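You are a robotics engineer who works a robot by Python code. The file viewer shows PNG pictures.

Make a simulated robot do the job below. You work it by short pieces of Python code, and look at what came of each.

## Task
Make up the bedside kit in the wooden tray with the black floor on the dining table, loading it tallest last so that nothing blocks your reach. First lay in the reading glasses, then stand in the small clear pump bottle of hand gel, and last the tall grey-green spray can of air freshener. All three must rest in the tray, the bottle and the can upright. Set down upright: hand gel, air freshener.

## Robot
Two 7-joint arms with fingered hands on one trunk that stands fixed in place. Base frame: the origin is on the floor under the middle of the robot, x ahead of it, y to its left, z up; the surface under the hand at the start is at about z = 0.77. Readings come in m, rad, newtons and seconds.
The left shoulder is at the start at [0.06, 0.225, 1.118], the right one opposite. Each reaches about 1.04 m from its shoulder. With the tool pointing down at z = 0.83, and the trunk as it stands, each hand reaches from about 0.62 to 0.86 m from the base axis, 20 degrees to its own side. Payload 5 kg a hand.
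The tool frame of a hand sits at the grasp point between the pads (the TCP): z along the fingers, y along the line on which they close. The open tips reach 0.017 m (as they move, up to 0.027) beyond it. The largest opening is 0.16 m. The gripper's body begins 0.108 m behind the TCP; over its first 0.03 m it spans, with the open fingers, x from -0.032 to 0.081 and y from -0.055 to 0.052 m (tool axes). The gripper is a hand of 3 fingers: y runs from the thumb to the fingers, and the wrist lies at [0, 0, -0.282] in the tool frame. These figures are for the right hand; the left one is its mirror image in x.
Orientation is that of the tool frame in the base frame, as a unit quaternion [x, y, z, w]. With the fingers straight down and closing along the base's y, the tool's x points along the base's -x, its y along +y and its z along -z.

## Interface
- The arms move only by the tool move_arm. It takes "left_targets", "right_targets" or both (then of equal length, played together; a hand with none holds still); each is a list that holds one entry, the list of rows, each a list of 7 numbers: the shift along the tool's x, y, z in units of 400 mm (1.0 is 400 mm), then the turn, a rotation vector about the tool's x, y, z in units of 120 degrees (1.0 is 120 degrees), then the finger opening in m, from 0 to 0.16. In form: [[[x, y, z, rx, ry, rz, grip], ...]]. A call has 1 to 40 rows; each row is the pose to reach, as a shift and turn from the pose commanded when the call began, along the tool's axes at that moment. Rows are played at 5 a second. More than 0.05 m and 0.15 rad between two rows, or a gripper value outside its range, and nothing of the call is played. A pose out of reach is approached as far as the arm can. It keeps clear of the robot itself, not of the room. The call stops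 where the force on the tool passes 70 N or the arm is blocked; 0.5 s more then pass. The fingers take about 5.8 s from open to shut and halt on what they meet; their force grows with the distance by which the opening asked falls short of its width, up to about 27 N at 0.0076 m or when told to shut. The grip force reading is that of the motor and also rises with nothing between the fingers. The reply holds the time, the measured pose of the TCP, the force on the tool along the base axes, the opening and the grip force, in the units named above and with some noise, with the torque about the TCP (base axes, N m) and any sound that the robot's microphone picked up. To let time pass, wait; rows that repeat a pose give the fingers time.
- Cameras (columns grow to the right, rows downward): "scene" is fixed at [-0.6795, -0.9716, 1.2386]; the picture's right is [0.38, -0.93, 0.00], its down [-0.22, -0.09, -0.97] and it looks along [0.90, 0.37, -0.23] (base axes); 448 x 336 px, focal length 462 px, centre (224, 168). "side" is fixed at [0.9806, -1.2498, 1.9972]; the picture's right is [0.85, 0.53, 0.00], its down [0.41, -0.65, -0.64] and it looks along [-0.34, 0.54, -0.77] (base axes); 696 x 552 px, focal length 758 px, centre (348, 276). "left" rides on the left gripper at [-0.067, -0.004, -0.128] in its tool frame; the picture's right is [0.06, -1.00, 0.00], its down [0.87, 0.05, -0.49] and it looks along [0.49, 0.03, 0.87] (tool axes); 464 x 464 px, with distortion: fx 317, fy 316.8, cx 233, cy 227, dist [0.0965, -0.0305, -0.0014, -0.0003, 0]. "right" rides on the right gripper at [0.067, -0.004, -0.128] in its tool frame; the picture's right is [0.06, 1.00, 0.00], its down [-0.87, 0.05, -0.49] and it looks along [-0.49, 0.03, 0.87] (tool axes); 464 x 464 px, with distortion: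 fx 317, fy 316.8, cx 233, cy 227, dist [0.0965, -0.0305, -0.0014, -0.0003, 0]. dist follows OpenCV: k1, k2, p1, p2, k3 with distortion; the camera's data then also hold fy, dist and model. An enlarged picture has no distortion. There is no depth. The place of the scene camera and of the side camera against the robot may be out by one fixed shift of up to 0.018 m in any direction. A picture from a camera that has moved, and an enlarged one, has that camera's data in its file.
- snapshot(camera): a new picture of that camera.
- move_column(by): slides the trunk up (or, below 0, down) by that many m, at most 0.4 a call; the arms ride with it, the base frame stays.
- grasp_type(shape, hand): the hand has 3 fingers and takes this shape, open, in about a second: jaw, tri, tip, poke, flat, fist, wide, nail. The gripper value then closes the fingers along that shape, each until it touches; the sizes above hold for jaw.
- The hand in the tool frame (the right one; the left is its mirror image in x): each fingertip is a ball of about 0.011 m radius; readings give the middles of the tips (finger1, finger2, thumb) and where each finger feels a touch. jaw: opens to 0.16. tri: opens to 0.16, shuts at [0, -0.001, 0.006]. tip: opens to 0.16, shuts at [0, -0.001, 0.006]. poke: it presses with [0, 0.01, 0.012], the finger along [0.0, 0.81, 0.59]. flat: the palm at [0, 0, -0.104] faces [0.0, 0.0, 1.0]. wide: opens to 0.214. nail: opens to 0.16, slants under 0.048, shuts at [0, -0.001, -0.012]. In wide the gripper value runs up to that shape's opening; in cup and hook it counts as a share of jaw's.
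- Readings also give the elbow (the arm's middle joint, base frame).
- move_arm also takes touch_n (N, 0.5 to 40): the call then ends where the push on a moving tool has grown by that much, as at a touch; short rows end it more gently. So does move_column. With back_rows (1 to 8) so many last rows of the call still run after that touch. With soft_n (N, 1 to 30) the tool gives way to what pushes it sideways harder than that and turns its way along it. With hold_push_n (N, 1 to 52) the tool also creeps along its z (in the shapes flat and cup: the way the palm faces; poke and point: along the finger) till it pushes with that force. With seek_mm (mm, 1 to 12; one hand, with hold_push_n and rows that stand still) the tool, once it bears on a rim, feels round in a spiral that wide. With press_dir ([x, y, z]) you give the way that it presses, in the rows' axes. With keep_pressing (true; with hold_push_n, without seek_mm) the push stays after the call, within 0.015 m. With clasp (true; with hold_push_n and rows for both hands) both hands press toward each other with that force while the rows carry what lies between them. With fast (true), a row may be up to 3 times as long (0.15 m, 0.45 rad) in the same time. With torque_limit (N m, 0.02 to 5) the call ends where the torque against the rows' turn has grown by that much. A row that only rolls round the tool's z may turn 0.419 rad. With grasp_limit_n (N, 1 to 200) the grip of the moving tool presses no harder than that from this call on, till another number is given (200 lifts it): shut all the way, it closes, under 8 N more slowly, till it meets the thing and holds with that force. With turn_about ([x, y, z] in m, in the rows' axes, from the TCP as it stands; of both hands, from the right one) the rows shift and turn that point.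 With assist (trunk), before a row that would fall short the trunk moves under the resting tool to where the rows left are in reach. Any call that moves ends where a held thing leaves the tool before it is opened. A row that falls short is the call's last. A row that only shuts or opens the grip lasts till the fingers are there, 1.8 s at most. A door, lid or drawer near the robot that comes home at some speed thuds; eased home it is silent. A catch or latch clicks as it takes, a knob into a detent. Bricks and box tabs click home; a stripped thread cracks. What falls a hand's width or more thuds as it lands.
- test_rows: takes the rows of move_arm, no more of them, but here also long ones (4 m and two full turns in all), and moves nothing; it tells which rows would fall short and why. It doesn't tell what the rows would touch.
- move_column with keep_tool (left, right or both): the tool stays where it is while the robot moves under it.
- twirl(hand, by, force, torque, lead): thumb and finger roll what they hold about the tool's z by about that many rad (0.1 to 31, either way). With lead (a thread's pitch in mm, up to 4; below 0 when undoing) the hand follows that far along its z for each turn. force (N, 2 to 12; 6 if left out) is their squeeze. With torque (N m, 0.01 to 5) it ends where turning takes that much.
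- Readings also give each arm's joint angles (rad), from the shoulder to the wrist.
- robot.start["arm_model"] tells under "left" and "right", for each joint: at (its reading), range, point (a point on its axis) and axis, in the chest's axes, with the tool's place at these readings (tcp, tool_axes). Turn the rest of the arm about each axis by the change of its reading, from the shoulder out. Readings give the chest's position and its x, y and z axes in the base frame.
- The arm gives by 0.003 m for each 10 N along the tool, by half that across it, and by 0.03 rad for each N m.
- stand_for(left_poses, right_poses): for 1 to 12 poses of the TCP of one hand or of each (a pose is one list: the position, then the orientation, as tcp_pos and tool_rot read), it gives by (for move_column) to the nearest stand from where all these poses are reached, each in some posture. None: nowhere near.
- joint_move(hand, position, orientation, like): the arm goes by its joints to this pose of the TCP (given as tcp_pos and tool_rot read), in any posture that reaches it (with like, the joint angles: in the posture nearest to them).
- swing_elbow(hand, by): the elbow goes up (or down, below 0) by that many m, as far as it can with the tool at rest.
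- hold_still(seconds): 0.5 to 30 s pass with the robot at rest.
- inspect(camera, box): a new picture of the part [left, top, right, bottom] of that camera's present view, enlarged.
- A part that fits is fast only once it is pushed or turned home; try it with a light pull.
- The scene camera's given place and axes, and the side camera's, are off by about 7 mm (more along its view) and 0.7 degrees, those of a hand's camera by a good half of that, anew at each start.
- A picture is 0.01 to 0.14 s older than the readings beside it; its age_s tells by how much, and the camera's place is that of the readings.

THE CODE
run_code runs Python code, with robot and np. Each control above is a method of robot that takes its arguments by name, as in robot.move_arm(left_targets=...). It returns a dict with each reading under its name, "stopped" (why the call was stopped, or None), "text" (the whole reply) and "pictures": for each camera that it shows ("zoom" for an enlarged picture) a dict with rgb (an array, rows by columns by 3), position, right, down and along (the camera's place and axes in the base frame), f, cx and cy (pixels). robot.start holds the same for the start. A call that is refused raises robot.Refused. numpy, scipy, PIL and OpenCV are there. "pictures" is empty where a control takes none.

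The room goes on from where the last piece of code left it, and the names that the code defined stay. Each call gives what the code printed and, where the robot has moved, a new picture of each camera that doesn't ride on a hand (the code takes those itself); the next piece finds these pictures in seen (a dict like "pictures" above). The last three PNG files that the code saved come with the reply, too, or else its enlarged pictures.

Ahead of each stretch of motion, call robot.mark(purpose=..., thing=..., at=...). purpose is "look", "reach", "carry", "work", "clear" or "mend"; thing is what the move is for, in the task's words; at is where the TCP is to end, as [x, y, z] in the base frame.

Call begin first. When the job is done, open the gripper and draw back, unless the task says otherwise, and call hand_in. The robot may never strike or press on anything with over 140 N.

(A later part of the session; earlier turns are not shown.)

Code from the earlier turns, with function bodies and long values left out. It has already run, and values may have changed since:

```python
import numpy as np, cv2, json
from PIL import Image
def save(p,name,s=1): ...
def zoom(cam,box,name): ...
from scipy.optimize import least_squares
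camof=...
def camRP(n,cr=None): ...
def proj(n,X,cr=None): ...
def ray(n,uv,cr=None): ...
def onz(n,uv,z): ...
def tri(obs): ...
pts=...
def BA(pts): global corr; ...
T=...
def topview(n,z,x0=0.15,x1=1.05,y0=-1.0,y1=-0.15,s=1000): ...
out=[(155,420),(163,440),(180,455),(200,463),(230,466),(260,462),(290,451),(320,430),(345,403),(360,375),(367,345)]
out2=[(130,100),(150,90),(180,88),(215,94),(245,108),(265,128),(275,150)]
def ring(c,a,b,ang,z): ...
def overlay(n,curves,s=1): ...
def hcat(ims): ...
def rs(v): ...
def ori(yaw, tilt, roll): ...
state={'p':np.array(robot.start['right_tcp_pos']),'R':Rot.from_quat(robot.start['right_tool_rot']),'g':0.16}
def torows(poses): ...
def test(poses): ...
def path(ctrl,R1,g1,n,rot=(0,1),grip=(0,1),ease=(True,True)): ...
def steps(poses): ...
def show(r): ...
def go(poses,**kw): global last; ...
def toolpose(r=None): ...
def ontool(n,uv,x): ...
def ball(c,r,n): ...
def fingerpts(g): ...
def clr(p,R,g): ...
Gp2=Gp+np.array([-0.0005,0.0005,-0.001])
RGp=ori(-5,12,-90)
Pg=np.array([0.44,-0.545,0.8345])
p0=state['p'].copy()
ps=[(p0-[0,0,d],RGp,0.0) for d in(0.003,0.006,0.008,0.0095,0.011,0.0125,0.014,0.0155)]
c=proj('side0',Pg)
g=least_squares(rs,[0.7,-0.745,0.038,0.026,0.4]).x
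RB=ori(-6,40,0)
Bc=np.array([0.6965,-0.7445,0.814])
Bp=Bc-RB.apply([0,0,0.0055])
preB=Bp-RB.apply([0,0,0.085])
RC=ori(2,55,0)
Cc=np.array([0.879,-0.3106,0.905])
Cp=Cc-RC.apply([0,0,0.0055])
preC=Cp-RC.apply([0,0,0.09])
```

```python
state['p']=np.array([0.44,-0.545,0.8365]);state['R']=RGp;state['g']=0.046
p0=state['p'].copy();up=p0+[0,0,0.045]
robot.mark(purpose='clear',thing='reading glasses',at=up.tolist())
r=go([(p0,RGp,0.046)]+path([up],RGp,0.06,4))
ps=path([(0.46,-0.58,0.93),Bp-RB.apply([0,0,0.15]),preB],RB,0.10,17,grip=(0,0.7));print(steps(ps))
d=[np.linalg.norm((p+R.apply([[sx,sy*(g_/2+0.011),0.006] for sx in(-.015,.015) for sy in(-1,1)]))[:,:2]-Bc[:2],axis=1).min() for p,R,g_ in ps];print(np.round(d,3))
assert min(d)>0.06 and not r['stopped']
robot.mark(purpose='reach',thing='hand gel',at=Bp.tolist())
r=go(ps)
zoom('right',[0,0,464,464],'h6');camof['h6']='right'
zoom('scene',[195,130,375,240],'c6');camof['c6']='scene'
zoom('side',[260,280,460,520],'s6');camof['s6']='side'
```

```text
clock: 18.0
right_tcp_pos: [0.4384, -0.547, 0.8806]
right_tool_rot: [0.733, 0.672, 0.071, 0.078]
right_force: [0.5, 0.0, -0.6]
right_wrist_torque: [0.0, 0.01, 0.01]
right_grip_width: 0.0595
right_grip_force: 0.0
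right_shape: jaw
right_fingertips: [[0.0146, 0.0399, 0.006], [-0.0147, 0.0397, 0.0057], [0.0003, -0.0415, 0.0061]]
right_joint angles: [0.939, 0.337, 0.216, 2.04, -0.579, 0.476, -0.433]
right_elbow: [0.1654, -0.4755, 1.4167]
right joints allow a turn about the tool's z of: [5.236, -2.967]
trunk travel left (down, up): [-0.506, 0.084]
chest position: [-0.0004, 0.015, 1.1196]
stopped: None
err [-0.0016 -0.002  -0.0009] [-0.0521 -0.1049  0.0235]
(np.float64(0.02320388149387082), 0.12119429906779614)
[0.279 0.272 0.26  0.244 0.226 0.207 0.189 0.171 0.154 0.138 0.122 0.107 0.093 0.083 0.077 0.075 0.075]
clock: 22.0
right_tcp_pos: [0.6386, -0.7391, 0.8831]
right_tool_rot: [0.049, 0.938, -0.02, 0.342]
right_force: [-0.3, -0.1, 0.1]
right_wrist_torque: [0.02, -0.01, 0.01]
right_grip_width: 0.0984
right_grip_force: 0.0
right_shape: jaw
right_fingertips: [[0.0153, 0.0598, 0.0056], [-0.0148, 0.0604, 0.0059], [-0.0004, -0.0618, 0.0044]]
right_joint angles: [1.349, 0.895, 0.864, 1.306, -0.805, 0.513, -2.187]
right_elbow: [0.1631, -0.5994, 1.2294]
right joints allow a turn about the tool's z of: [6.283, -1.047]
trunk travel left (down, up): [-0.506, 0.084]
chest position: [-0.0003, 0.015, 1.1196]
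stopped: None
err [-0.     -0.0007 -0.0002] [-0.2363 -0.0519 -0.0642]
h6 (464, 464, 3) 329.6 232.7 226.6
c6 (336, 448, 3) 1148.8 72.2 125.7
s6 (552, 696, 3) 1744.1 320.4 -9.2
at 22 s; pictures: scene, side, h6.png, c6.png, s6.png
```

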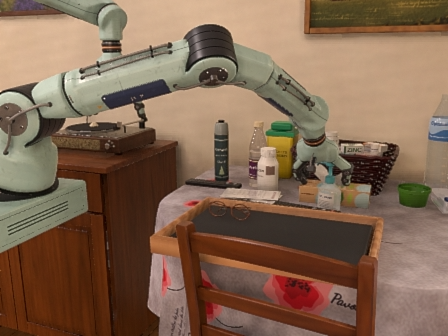

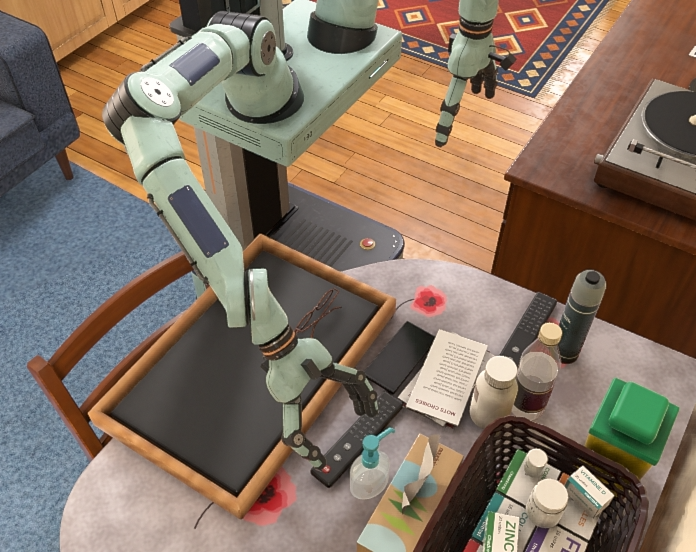

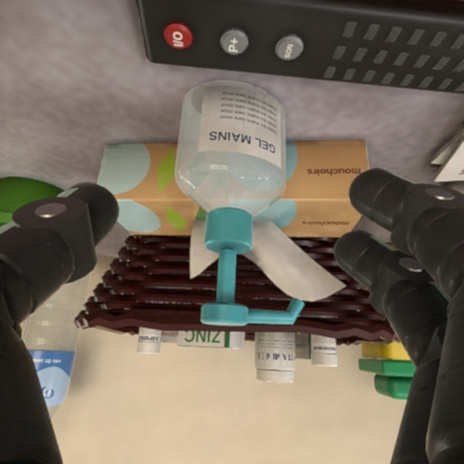

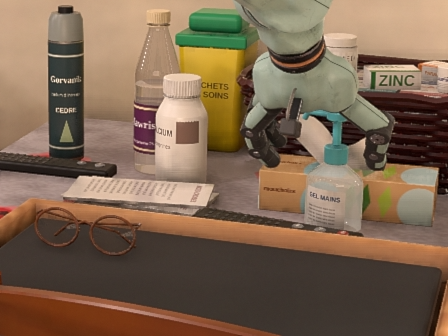

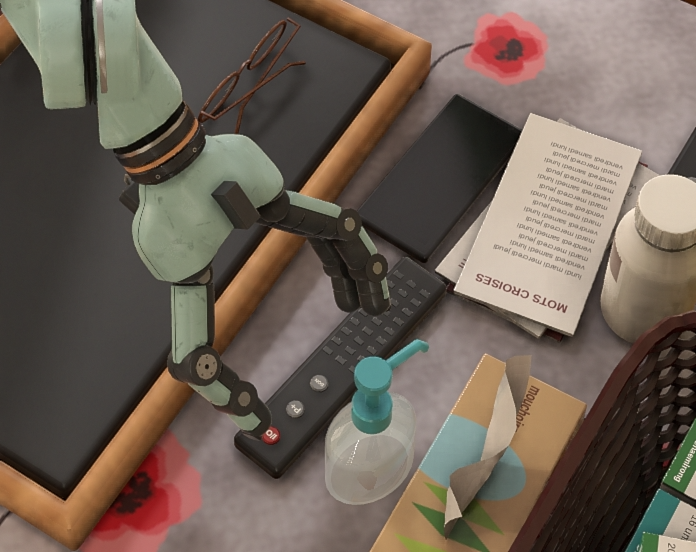

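```python
p,R=toolpose();tips=p+R.apply(np.array(last['right_fingertips']))
def gelcur(dp=np.zeros(3)): return [ring(g[:2],g[2],g[3],g[4],z)+dp for z in(0.777,0.838)]+[ring(g[:2],0.014,0.014,0,z)+dp for z in (0.859,0.879,0.923)]
Image.fromarray(hcat([overlay(n,gelcur()+[ball(t,0.011,n) for t in tips]+[ball(tri(pts[k])[0],0.002,n) for k in('son','p+','nozzle','tis')],s) for n,s in(('h6',2),('s6',1))])).save('o1.png')
print('tips at grasp',Bp+RB.apply(np.array(last['right_fingertips'])))
print('pump head in tool frame',RB.inv().apply(ring(g[:2],0.014,0.014,0,0.923)-Bp).max(0),RB.inv().apply(ring(g[:2],0.014,0.014,0,0.923)-Bp).min(0))
```

```text
tips at grasp [[ 0.6912 -0.6838  0.8041]
 [ 0.7143 -0.6856  0.8232]
 [ 0.6896 -0.8059  0.8151]]
pump head in tool frame [-0.0592  0.0142 -0.0692] [-0.0806 -0.0138 -0.0871]
at 22 s; pictures: o1.png
```

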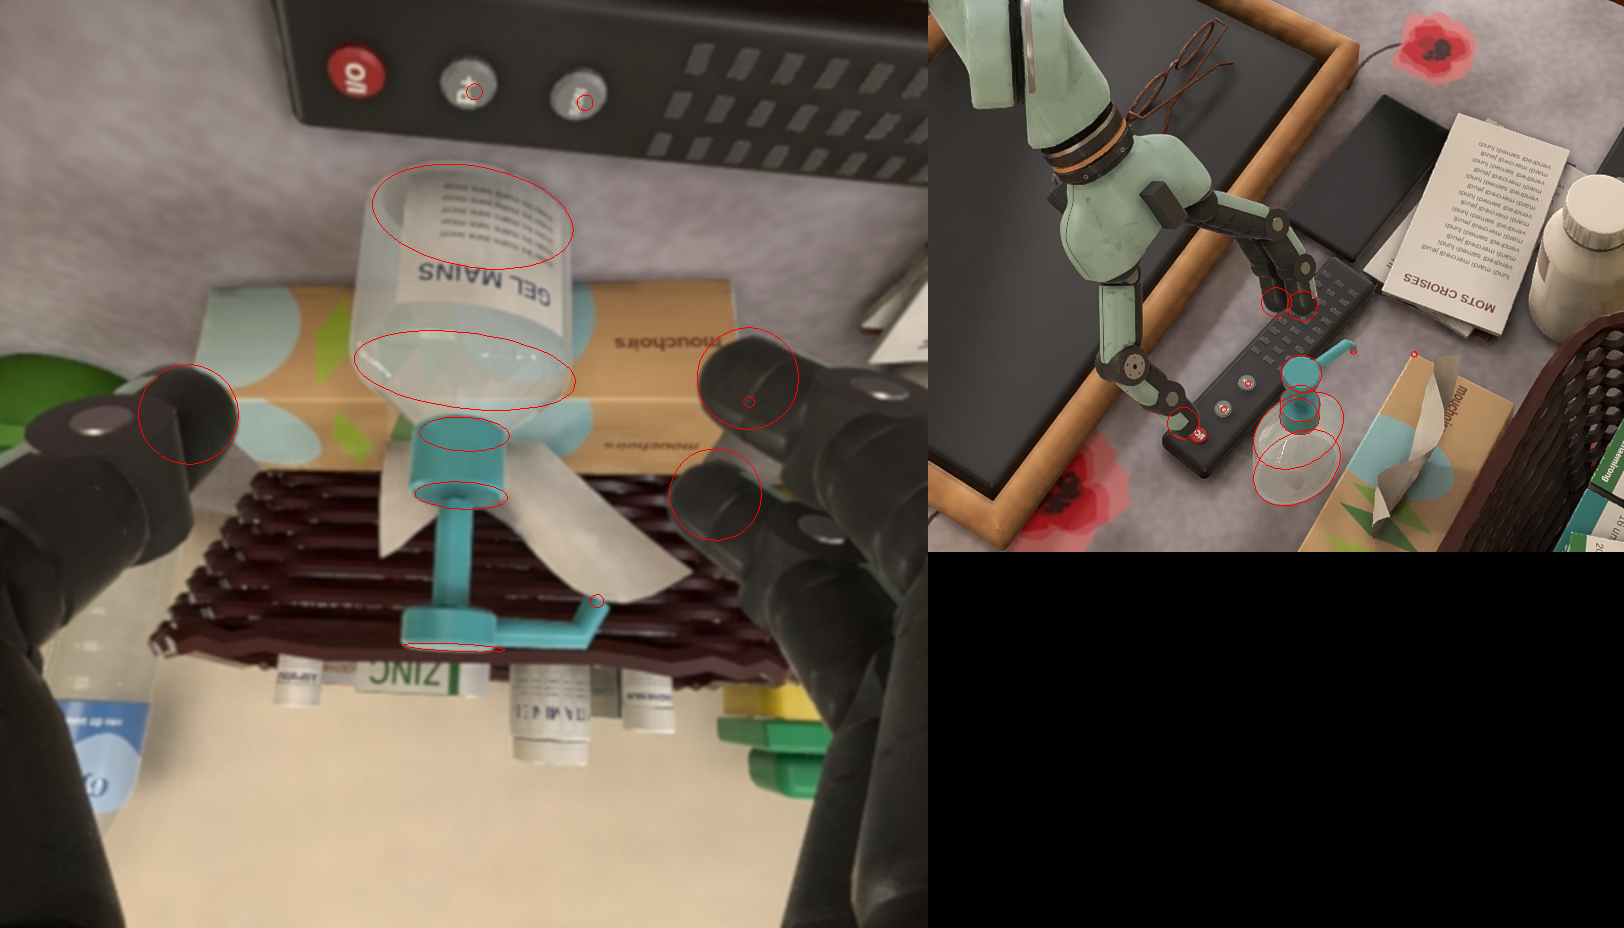

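```python
Bc=np.array([0.696,-0.7445,0.816]);Bp=Bc-RB.apply([0,0,0.0055])
ps=path([Bp],RB,0.092,8,grip=(0.6,1))
r=go(ps+[(Bp,RB,0.05)],grasp_limit_n=12)
zoom('right',[0,0,464,464],'h7');camof['h7']='right'
zoom('scene',[275,140,385,222],'c7');camof['c7']='scene'
zoom('side',[290,385,460,520],'s7');camof['s7']='side'
```

```text
clock: 26.0
right_tcp_pos: [0.694, -0.7433, 0.8197]
right_tool_rot: [0.048, 0.938, -0.018, 0.342]
right_force: [0.4, -0.1, -1.1]
right_wrist_torque: [0.02, 0.03, 0.0]
right_grip_width: 0.0633
right_grip_force: 11.7
right_shape: jaw
right_fingertips: [[0.0146, 0.0398, 0.0067], [-0.0152, 0.0439, 0.0065], [0.0006, -0.0447, 0.0055]]
right_touch: [[0.0105, 0.0325, 0.009], [-0.0145, 0.0358, 0.0043], [0.0007, -0.0345, 0.0051]]
right_joint angles: [1.203, 1.079, 0.81, 1.058, -0.838, 0.548, -2.236]
right_elbow: [0.215, -0.5948, 1.1598]
right joints allow a turn about the tool's z of: [6.283, -0.873]
trunk travel left (down, up): [-0.506, 0.084]
chest position: [-0.0002, 0.0149, 1.1196]
stopped: None
err [ 0.0015  0.0008 -0.0005] [-0.0603 -0.0611  0.1216]
h7 (464, 464, 3) 329.6 232.7 226.6
c7 (336, 448, 3) 1879.9 -207.7 115.1
s7 (552, 696, 3) 3100.6 237.6 -445.7
at 26 s; pictures: scene, side, h7.png, c7.png, s7.png
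```

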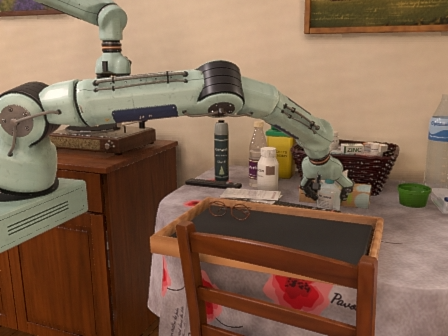

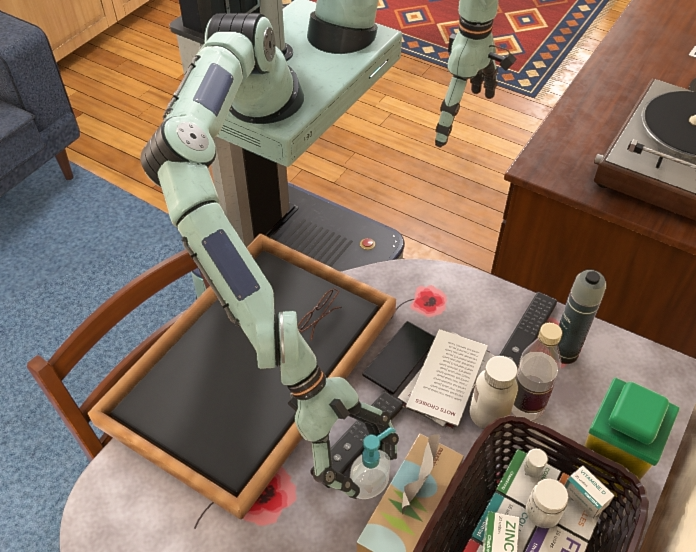

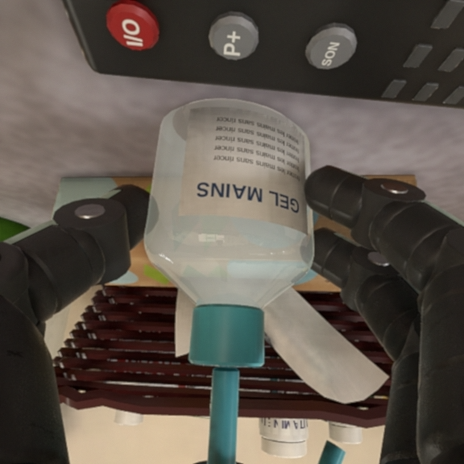

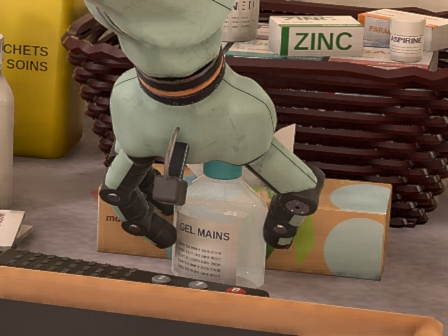

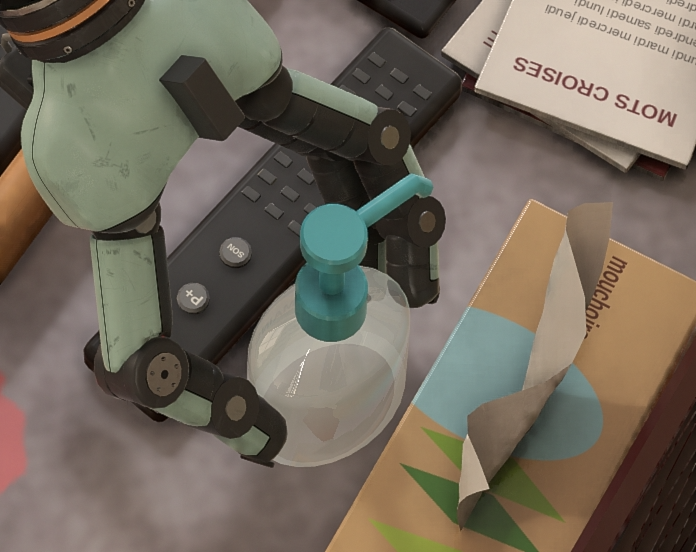

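```python
RBp=ori(-15,40,0);Pb=np.array([0.452,-0.795,0.8465])
ps=path([Bp+[-0.005,0,0.09],(0.452,-0.795,0.915),Pb+[0,0,0.010]],RBp,0.05,17,rot=(0.15,0.85));print(steps(ps));print(np.array([p for p,_,_ in ps]))
robot.mark(purpose='carry',thing='hand gel',at=Pb.tolist())
r=go(ps)
zoom('right',[0,0,464,464],'h8');camof['h8']='right'
c=proj('scene0',Pb);zoom('scene',[int(c[0])-65,int(c[1])-60,int(c[0])+65,int(c[1])+38],'c8');camof['c8']='scene'
c=proj('side0',Pb);zoom('side',[int(c[0])-85,int(c[1])-80,int(c[0])+85,int(c[1])+55],'s8');camof['s8']='side'
```

```text
(np.float64(0.024246140034519456), 0.025176136391567055)
[[ 0.6922 -0.7441  0.8239]
 [ 0.6909 -0.7443  0.8346]
 [ 0.6866 -0.745   0.8509]
 [ 0.677  -0.7469  0.8699]
 [ 0.661  -0.7501  0.887 ]
 [ 0.6405 -0.7544  0.8993]
 [ 0.618  -0.7592  0.9068]
 [ 0.5947 -0.7642  0.911 ]
 [ 0.571  -0.7693  0.9126]
 [ 0.5473 -0.7744  0.9125]
 [ 0.5237 -0.7795  0.9107]
 [ 0.5004 -0.7845  0.9065]
 [ 0.4785 -0.7893  0.8983]
 [ 0.462  -0.7928  0.8855]
 [ 0.454  -0.7946  0.8708]
 [ 0.4521 -0.795   0.8602]
 [ 0.452  -0.795   0.8565]]
clock: 30.5
right_tcp_pos: [0.453, -0.7971, 0.8554]
right_tool_rot: [0.122, 0.931, -0.046, 0.34]
right_force: [-0.8, -0.5, -2.0]
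right_wrist_torque: [-0.03, 0.06, 0.0]
right_grip_width: 0.0633
right_grip_force: 11.8
right_shape: jaw
right_fingertips: [[0.0146, 0.0398, 0.0067], [-0.0152, 0.0439, 0.0065], [0.0006, -0.0447, 0.0055]]
right_touch: [[0.0108, 0.0328, 0.01], [-0.0141, 0.0353, 0.0053], [0.0002, -0.0354, 0.0049]]
right_joint angles: [1.791, 0.826, 0.976, 1.6, -0.712, 0.33, -2.234]
right_elbow: [0.0254, -0.604, 1.2528]
right joints allow a turn about the tool's z of: [6.283, -1.047]
trunk travel left (down, up): [-0.506, 0.084]
chest position: [-0.0004, 0.0148, 1.1196]
stopped: None
err [ 0.001  -0.0021 -0.0011] [-0.1865 -0.0997  0.0126]
h8 (464, 464, 3) 329.6 232.7 226.6
c8 (336, 448, 3) 1582.5 -146.3 54.9
s8 (552, 696, 3) 3100.6 818.2 -253.5
at 30 s; pictures: scene, side, h8.png, c8.png, s8.png
```

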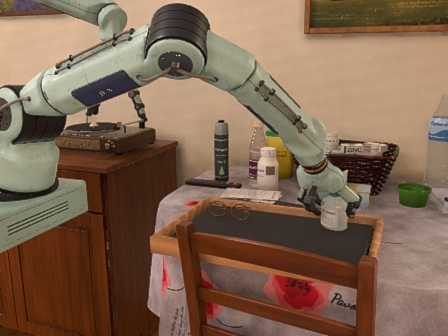

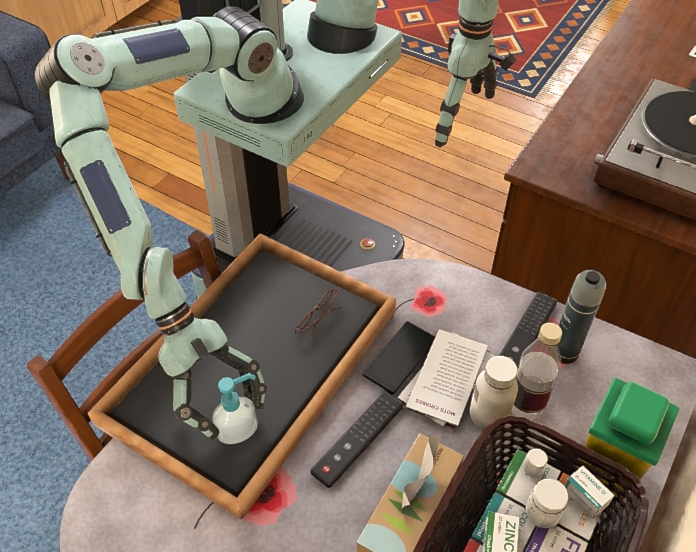

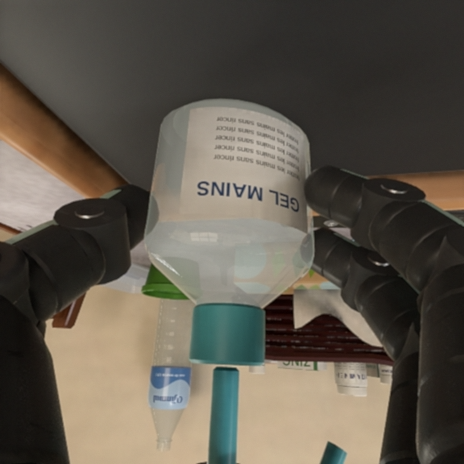

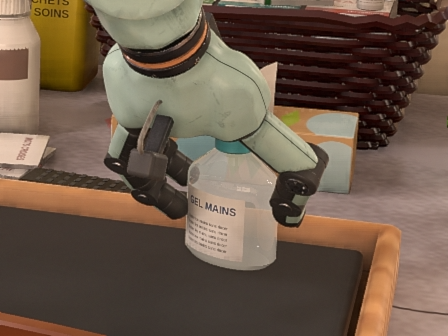

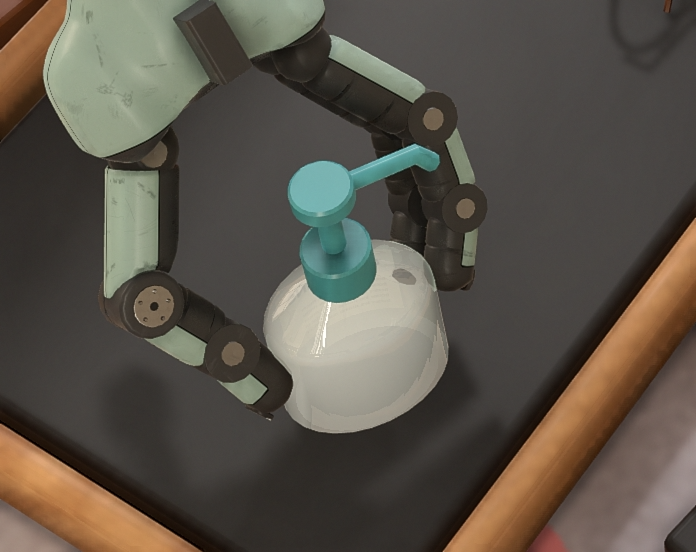

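```python
p0=state['p'].copy()
ps=[(p0-[0,0,d],RBp,0.05) for d in(0.003,0.006,0.008,0.0095,0.011,0.0125,0.014,0.0155,0.017)]
r=go(ps,touch_n=2.5)
zoom('right',[0,0,464,464],'h9');camof['h9']='right'
c=proj('scene0',Pb);zoom('scene',[int(c[0])-65,int(c[1])-60,int(c[0])+65,int(c[1])+38],'c9');camof['c9']='scene'
```

```text
clock: 31.8
right_tcp_pos: [0.4543, -0.7969, 0.8495]
right_tool_rot: [0.122, 0.931, -0.046, 0.339]
right_force: [1.5, -1.9, 1.0]
right_wrist_torque: [0.03, 0.03, 0.0]
right_grip_width: 0.0633
right_grip_force: 12.2
right_shape: jaw
right_fingertips: [[0.0146, 0.0398, 0.0067], [-0.0152, 0.0439, 0.0065], [0.0006, -0.0447, 0.0055]]
right_touch: [[0.0116, 0.0332, 0.01], [-0.0144, 0.036, 0.0062], [-0.0003, -0.035, 0.005]]
right_joint angles: [1.784, 0.836, 0.967, 1.599, -0.716, 0.318, -2.231]
right_elbow: [0.0267, -0.6043, 1.2506]
right joints allow a turn about the tool's z of: [6.283, -1.047]
trunk travel left (down, up): [-0.506, 0.084]
chest position: [-0.0003, 0.0151, 1.1196]
stopped in row 4 (right hand): the force on the tool changed by as much as was asked; the commanded pose now lies on the row's line, as far along as the tool got
stopped: stopped in row 4 (right hand): the force on the tool changed by as much as was asked; the commanded pose now lies on the row's line, as far along as the tool got
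err [ 0.0023 -0.0019  0.01  ] [-0.1725  0.0071  0.0075]
h9 (464, 464, 3) 329.6 232.7 226.6
c9 (336, 448, 3) 1582.5 -146.3 54.9
at 32 s; pictures: scene, side, h9.png, c9.png
```

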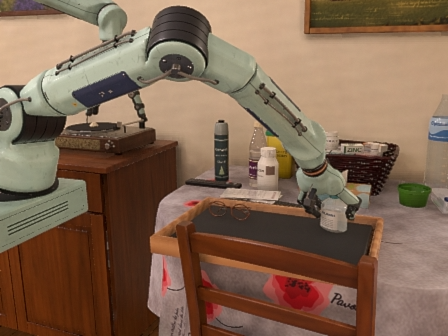

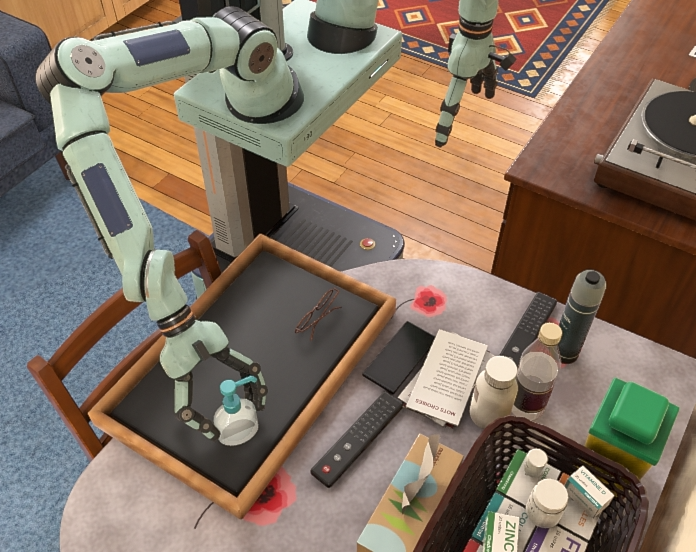

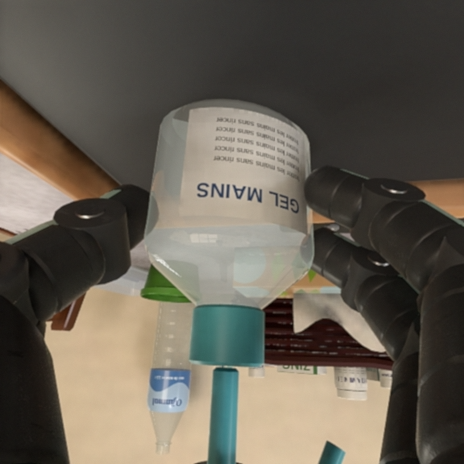

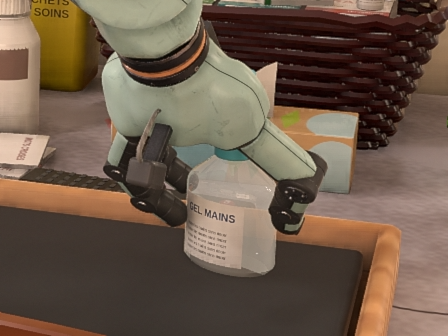

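```python
def handballs(g_):
    d=(g_-0.05)/2;B=[]
    for (y,z,r_) in((0.064+0.25*d,-0.06,0.017),(0.056+0.5*d,-0.042,0.013),(0.048+0.75*d,-0.025,0.015),(0.036+d,0.006,0.011),(0.05,-0.085,0.014)):
        B+=[(0.015,y,z,r_),(-0.015,y,z,r_),(0,-y,z,r_)]
    B+=[(0,0.025,-0.135,0.036),(0,-0.025,-0.135,0.036),(0.067,-0.004,-0.13,0.022),(-0.03,0,-0.105,0.014),(0,0,-0.18,0.035),(0,0,-0.23,0.045),(0,0,-0.282,0.06)]
    return np.array(B)
obst={'gelbody':((0.457,-0.798),0.038,0.80,0.89),'gelpump':((0.457,-0.798),0.015,0.89,0.955),'nozzle':((0.476,-0.765),0.014,0.93,0.955),'water':((0.863,-0.46),0.037,0.77,1.012),'calcium':((0.811,-0.512),0.037,0.77,0.93),'can':((0.879,-0.3106),0.026,0.77,1.008),'lthumb':((0.521,-0.185),0.025,1.05,1.2),'lhand':((0.521,-0.10),0.07,1.15,1.45),'glasses':((0.445,-0.517),0.065,0.8,0.855)}
def clear(poses,skip=()):
    res={}
    for p,R,g_ in poses:
        B=handballs(g_);W=p+R.apply(B[:,:3])
        for k,(c,r_,z0,z1) in obst.items():
            if k in skip: continue
            d=np.hypot(np.maximum(np.linalg.norm(W[:,:2]-c,axis=1)-r_,0),np.maximum(np.maximum(W[:,2]-z1,z0-W[:,2]),0))-B[:,3]
            res[k]=min(res.get(k,9),round(float(d.min()),3))
    return res
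state.update(p=np.array([0.452,-0.795,0.850]),R=RBp,g=0.095);s0=dict(state)
RC=ori(2,55,0);Cc=np.array([0.879,-0.3106,0.912]);Cp=Cc-RC.apply([0,0,0.0055]);preC=Cp-RC.apply([0,0,0.08])
back=s0['p']-RBp.apply([0,0,0.075])
psA=[(s0['p'],RBp,0.095)]+path([back],RBp,0.095,6);print(steps(psA),clear(psA))
state['p']=back
psB=path([(0.375,-0.76,0.975),(0.55,-0.48,1.03),Cp-RC.apply([0,0,0.16])+[0,-0.01,0],preC],RC,0.085,25,grip=(0.5,0.6));print(steps(psB),clear(psB))
state.update(s0)
r=test(psA+psB+[(Cp,RC,0.085)])
```

```text
(np.float64(0.015699940473333545), 0.0) {'gelbody': 0.008, 'gelpump': 0.021, 'nozzle': 0.03, 'water': 0.426, 'calcium': 0.354, 'can': 0.55, 'lthumb': 0.503, 'lhand': 0.565, 'glasses': 0.121}
(np.float64(0.03564583568725644), 0.0201901455087372) {'gelbody': 0.03, 'gelpump': 0.036, 'nozzle': 0.033, 'water': 0.057, 'calcium': 0.096, 'can': 0.041, 'lthumb': 0.059, 'lhand': 0.098, 'glasses': 0.114}
every row is in reach
right fingertips at the last pose, as now bent (base frame): [[0.869, -0.271, 0.899], [0.886, -0.267, 0.924], [0.88, -0.355, 0.912]]
at 32 s; pictures: scene, side
```

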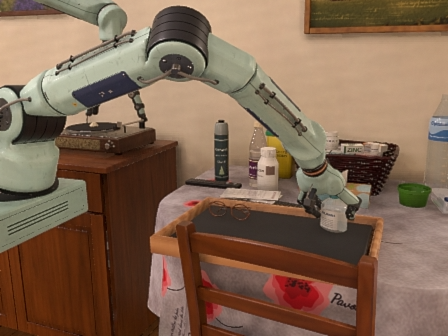

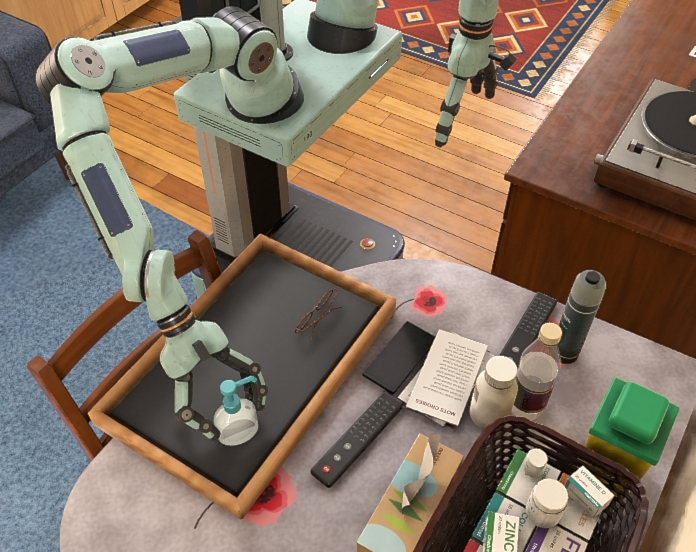

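```python
robot.mark(purpose='clear',thing='hand gel',at=back.tolist())
r=go(psA)
assert not r['stopped'] and r['right_grip_width']>0.09
robot.mark(purpose='reach',thing='air freshener',at=Cp.tolist())
r=go(psB)
zoom('right',[0,0,464,464],'h10');camof['h10']='right'
zoom('side',[440,210,680,400],'s10');camof['s10']='side'
p,R=toolpose();tips=p+R.apply(np.array(last['right_fingertips']))
def cancur(c,z0): return [ring(c,0.026,0.026,0,z0+z) for z in(0,0.016,0.161,0.181,0.215)]
Image.fromarray(hcat([overlay(n,cancur(Cc[:2],0.777)+[ball(t,0.011,n) for t in tips],s) for n,s in(('h10',2),('s10',1))])).save('o1.png')
```

```text
clock: 35.3
right_tcp_pos: [0.4065, -0.7843, 0.9071]
right_tool_rot: [0.123, 0.931, -0.045, 0.34]
right_force: [0.0, -0.3, -0.6]
right_wrist_torque: [-0.01, -0.01, 0.02]
right_grip_width: 0.094
right_grip_force: 0.1
right_shape: jaw
right_fingertips: [[0.0151, 0.0581, 0.0063], [-0.0149, 0.0576, 0.0072], [-0.0003, -0.0602, 0.005]]
right_joint angles: [1.984, 0.742, 1.129, 1.717, -0.679, 0.38, -2.288]
right_elbow: [-0.0213, -0.5825, 1.2938]
right joints allow a turn about the tool's z of: [6.283, -1.047]
trunk travel left (down, up): [-0.506, 0.084]
chest position: [-0.0004, 0.015, 1.1196]
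stopped: None
err [ 0.0011 -0.0018 -0.0004] [-0.0408 -0.1189 -0.0553]
clock: 41.5
right_tcp_pos: [0.808, -0.3147, 0.9624]
right_tool_rot: [-0.017, 0.887, 0.007, 0.461]
right_force: [0.0, 0.2, -0.8]
right_wrist_torque: [0.01, -0.02, -0.01]
right_grip_width: 0.0851
right_grip_force: 0.0
right_shape: jaw
right_fingertips: [[0.0142, 0.0536, 0.0055], [-0.0148, 0.0532, 0.006], [-0.0002, -0.055, 0.0051]]
right_joint angles: [0.541, 0.717, 0.466, 1.806, 0.606, -0.44, -2.578]
right_elbow: [0.3166, -0.4468, 1.3336]
right joints allow a turn about the tool's z of: [6.283, -2.793]
trunk travel left (down, up): [-0.506, 0.084]
chest position: [-0.0002, 0.0151, 1.119]
stopped: None
err [-0.001  -0.0017  0.0014] [-0.1893  0.0722  0.0988]
h10 (464, 464, 3) 329.6 232.7 226.6
s10 (552, 696, 3) 2199.1 -266.8 191.9
at 42 s; pictures: scene, side, h10.png, s10.png, o1.png
```

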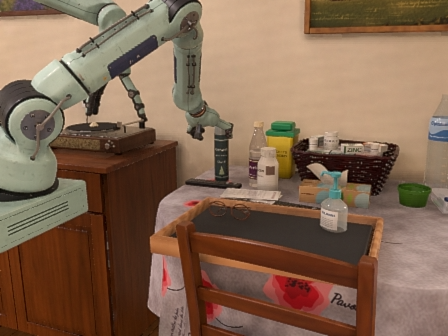

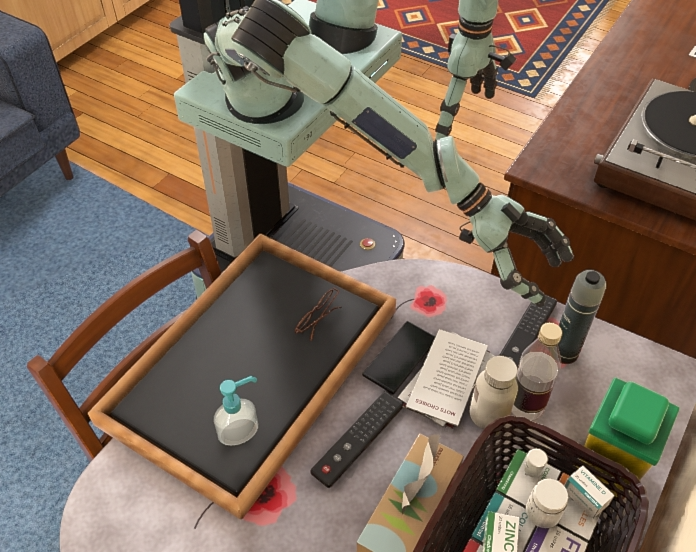

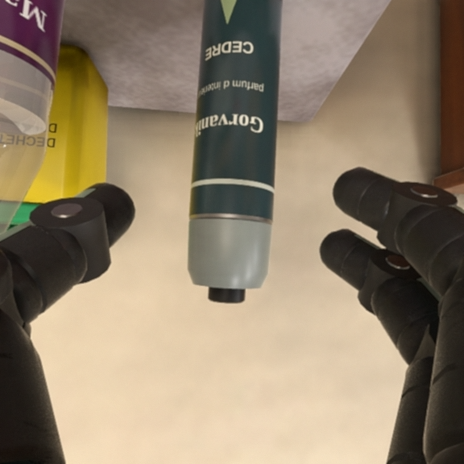

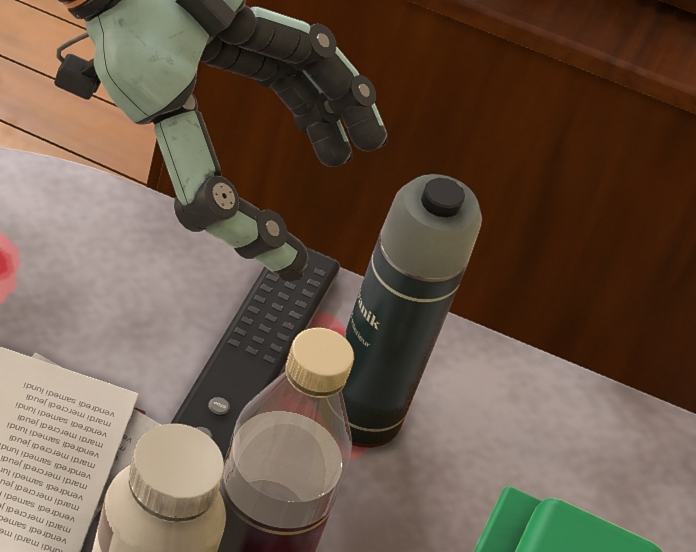

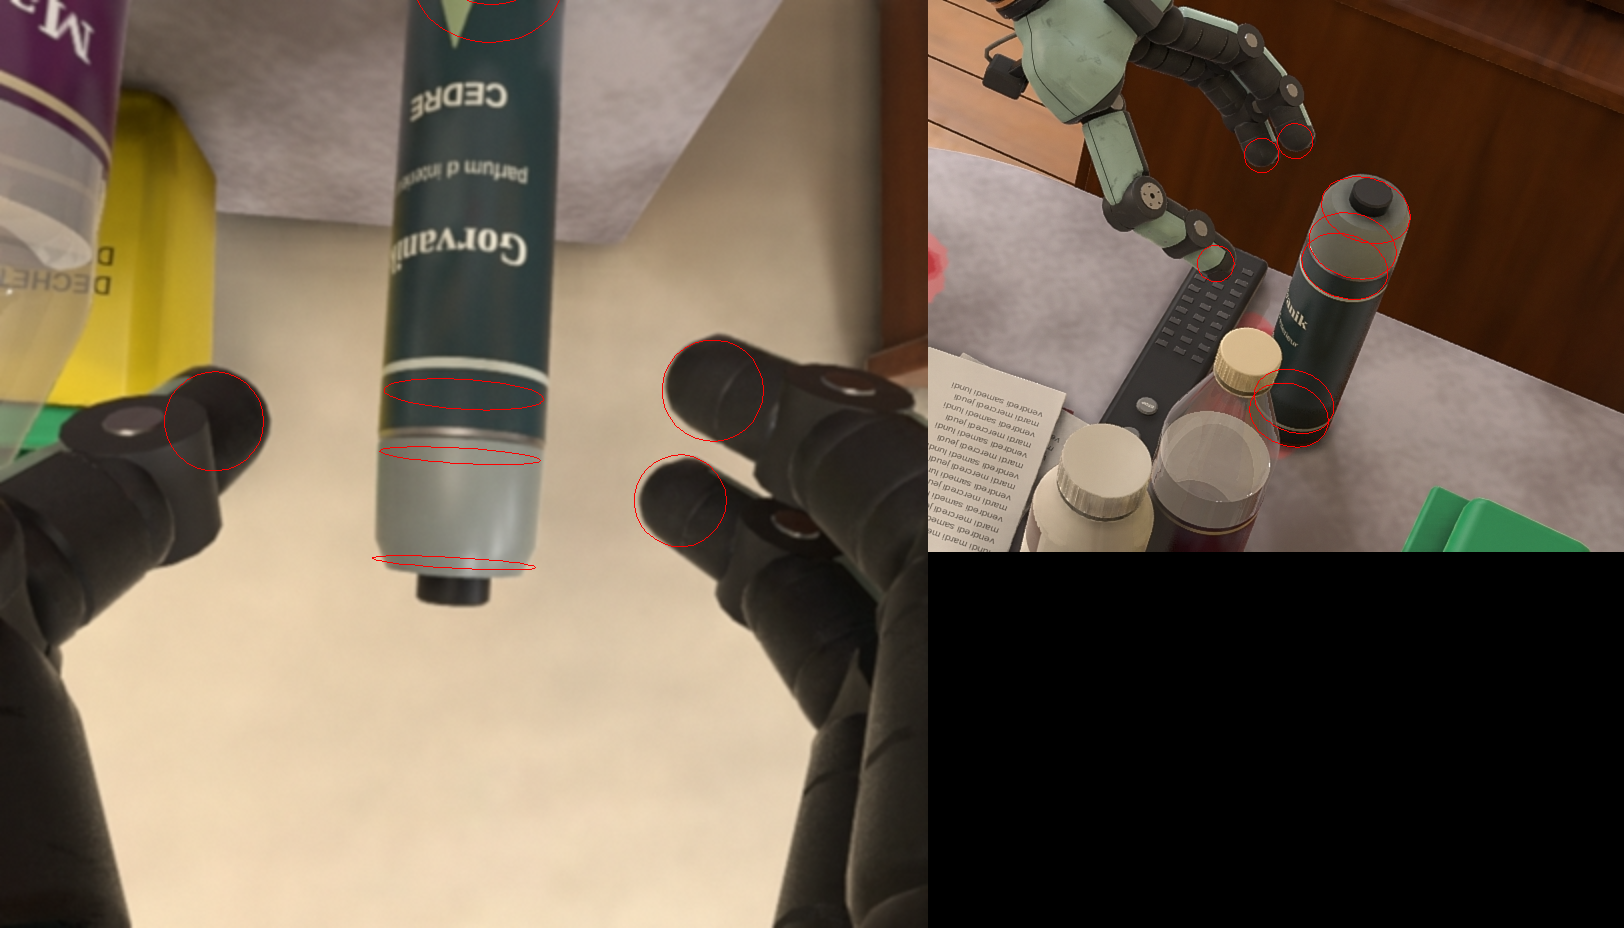

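```python
print(tri({'h10':(227,302),'s10':(443,193),'cc':(205,33)}))
Cc=np.array([0.879,-0.3095,0.909]);Cp=Cc-RC.apply([0,0,0.0055])
ps=path([Cp],RC,0.075,8,grip=(0.6,1));print(clear(ps))
RCp=ori(-22,55,0);Pc=np.array([0.46,-0.65,Cp[2]+0.030])
t=test(ps+[(Cp+[-0.01,0,0.07],RC,.05),((0.66,-0.45,0.99),ori(-10,55,0),.05),(Pc+[0,0,0.04],RCp,.05),(Pc,RCp,.05),(Pc-RCp.apply([0,0,0.06]),RCp,.09),(Pc-RCp.apply([0,0,0.12]),RCp,.09)])
assert 'every row' in t['text']
r=go(ps+[(Cp,RC,0.03)],grasp_limit_n=16)
zoom('right',[0,0,464,464],'h11');camof['h11']='right'
zoom('side',[440,210,680,400],'s11');camof['s11']='side'
zoom('scene',[170,112,282,196],'c11');camof['c11']='scene'
```

```text
(array([ 0.879 , -0.31  ,  1.0064]), [1.1, 0.4, 1.2])
{'gelbody': 0.449, 'gelpump': 0.446, 'nozzle': 0.412, 'water': 0.035, 'calcium': 0.082, 'can': 0.01, 'lthumb': 0.064, 'lhand': 0.102, 'glasses': 0.24}
every row is in reach
right fingertips at the last pose, as now bent (base frame): [[0.385, -0.564, 0.995], [0.401, -0.571, 1.019], [0.352, -0.667, 1.007]]
clock: 44.7
right_tcp_pos: [0.8733, -0.3103, 0.9113]
right_tool_rot: [-0.016, 0.887, 0.006, 0.462]
right_force: [0.2, -1.0, -1.0]
right_wrist_torque: [0.02, 0.01, 0.02]
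right_grip_width: 0.0477
right_grip_force: 15.9
right_shape: jaw
right_fingertips: [[0.0144, 0.035, 0.0057], [-0.0149, 0.0355, 0.0064], [0.0003, -0.034, 0.005]]
right_touch: [[0.0133, 0.0274, 0.007], [-0.0151, 0.0272, 0.005], [-0.0013, -0.0246, 0.0062]]
right_joint angles: [0.442, 0.909, 0.368, 1.548, 0.579, -0.368, -2.604]
right_elbow: [0.3737, -0.4232, 1.2786]
right joints allow a turn about the tool's z of: [6.283, -2.618]
trunk travel left (down, up): [-0.506, 0.084]
chest position: [0.0005, 0.0156, 1.1202]
stopped: None
err [-0.0012 -0.0006 -0.0009] [-0.2362 -0.0302 -0.0566]
h11 (464, 464, 3) 329.6 232.7 226.6
s11 (552, 696, 3) 2199.1 -266.8 191.9
c11 (336, 448, 3) 1846.3 216.0 224.0
at 45 s; pictures: scene, side, h11.png, s11.png, c11.png
```

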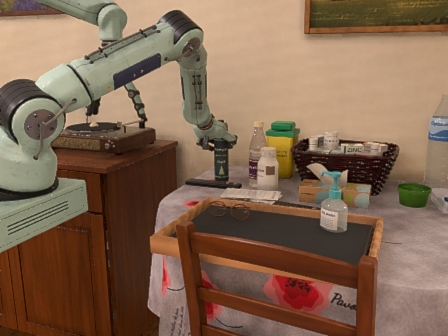

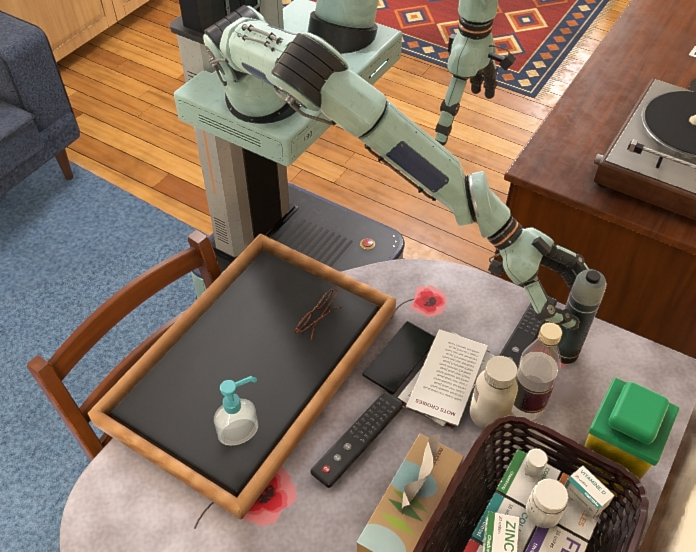

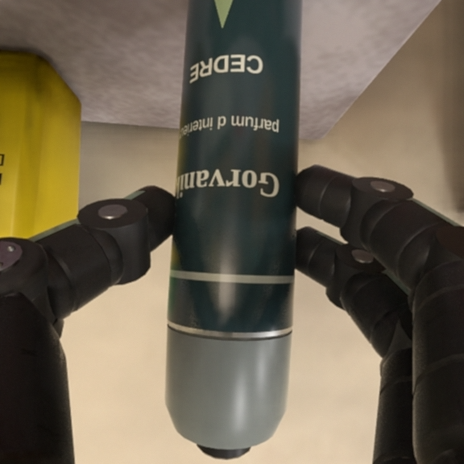

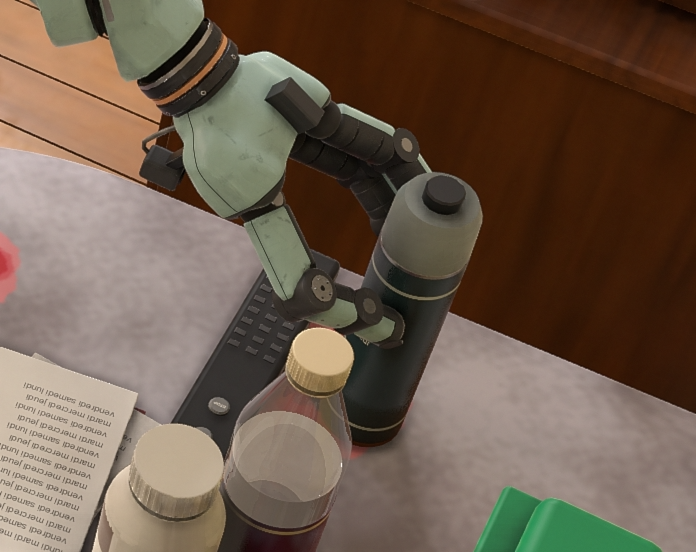

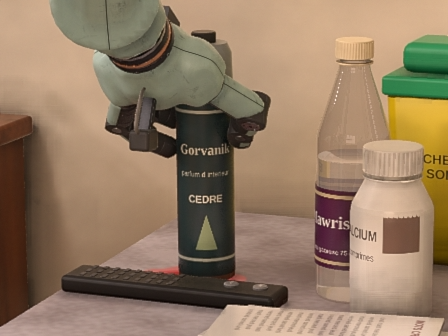

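```python
Pc=np.array([0.455,-0.657,Cp[2]+0.030])
ps=path([Cp+[-0.003,0,0.085],(0.70,-0.40,1.0),(0.57,-0.60,1.0),(0.455,-0.657,0.995),Pc+[0,0,0.010]],RCp,0.03,25,rot=(0.15,0.9));print(steps(ps),clear(ps,('can',)))
C=np.array([p+R.apply([0,0,0.0055]) for p,R,_ in ps]);bot=C[:,2]-(Cc[2]-0.773)
print(np.c_[C[:,:2],bot,np.linalg.norm(C[:,:2]-[0.863,-0.46],axis=1)-0.063,np.linalg.norm(C[:,:2]-[0.811,-0.512],axis=1)-0.063,np.linalg.norm(C[:,:2]-[0.445,-0.517],axis=1)-0.091].round(3))
t=test(ps+[(Pc,RCp,0.03),(Pc-RCp.apply([0,0,0.06]),RCp,.09),(Pc-RCp.apply([0,0,0.12]),RCp,.09)])
assert 'every row' in t['text'] and min(clear(ps,('can',)).values())>0.015
robot.mark(purpose='carry',thing='air freshener',at=Pc.tolist())
r=go(ps)
zoom('right',[0,0,464,464],'h12');camof['h12']='right'
zoom('scene',[190,120,370,255],'c12');camof['c12']='scene'
zoom('side',[150,230,410,470],'s12');camof['s12']='side'
```

```text
(np.float64(0.03215057093171246), 0.04255878134139638) {'gelbody': 0.086, 'gelpump': 0.088, 'nozzle': 0.061, 'water': 0.04, 'calcium': 0.088, 'lthumb': 0.088, 'lhand': 0.12, 'glasses': 0.085}
[[ 0.879 -0.31   0.776  0.088  0.151  0.39 ]
 [ 0.878 -0.31   0.786  0.088  0.15   0.389]
 [ 0.875 -0.311  0.802  0.086  0.148  0.386]
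 [ 0.867 -0.315  0.822  0.082  0.142  0.377]
 [ 0.851 -0.323  0.841  0.075  0.131  0.359]
 [ 0.828 -0.335  0.853  0.067  0.115  0.333]
 [ 0.801 -0.349  0.859  0.064  0.1    0.302]
 [ 0.773 -0.365  0.86   0.068  0.089  0.27 ]
 [ 0.746 -0.383  0.86   0.077  0.082  0.239]
 [ 0.721 -0.403  0.86   0.09   0.078  0.208]
 [ 0.698 -0.426  0.861  0.106  0.079  0.178]
 [ 0.677 -0.45   0.861  0.124  0.085  0.15 ]
 [ 0.657 -0.476  0.861  0.144  0.095  0.125]
 [ 0.639 -0.502  0.861  0.165  0.11   0.103]
 [ 0.62  -0.529  0.861  0.189  0.128  0.085]
 [ 0.601 -0.555  0.861  0.216  0.151  0.07 ]
 [ 0.58  -0.579  0.86   0.244  0.178  0.058]
 [ 0.557 -0.602  0.86   0.274  0.206  0.05 ]
 [ 0.532 -0.621  0.859  0.305  0.237  0.045]
 [ 0.506 -0.635  0.858  0.334  0.266  0.042]
 [ 0.484 -0.647  0.852  0.36   0.291  0.044]
 [ 0.468 -0.654  0.84   0.378  0.309  0.048]
 [ 0.461 -0.658  0.826  0.385  0.316  0.051]
 [ 0.459 -0.659  0.816  0.387  0.318  0.051]
 [ 0.459 -0.659  0.813  0.387  0.318  0.051]]
every row is in reach
right fingertips at the last pose, as now bent (base frame): [[0.374, -0.588, 0.995], [0.39, -0.593, 1.019], [0.355, -0.655, 1.007]]
clock: 50.2
right_tcp_pos: [0.454, -0.6588, 0.9509]
right_tool_rot: [0.169, 0.871, -0.089, 0.453]
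right_force: [0.1, 0.2, -2.9]
right_wrist_torque: [0.01, 0.02, 0.04]
right_grip_width: 0.0471
right_grip_force: 16.0
right_shape: jaw
right_fingertips: [[0.0155, 0.034, 0.0055], [-0.0149, 0.0355, 0.0064], [0.0003, -0.034, 0.005]]
right_touch: [[0.0139, 0.0261, 0.0077], [-0.015, 0.0272, 0.0059], [-0.0005, -0.0256, 0.0062]]
right_joint angles: [1.803, 0.405, 0.845, 2.231, -0.471, -0.496, -1.714]
right_elbow: [0.0447, -0.5219, 1.3936]
right joints allow a turn about the tool's z of: [6.283, -1.745]
trunk travel left (down, up): [-0.506, 0.084]
chest position: [0.0, 0.0148, 1.1197]
stopped: None
err [-0.001  -0.0018 -0.0013] [-0.0941  0.0612 -0.0187]
h12 (464, 464, 3) 329.6 232.7 226.6
c12 (336, 448, 3) 1148.8 84.6 119.5
s12 (552, 696, 3) 1744.1 504.4 105.8
at 50 s; pictures: scene, side, h12.png, c12.png, s12.png
```

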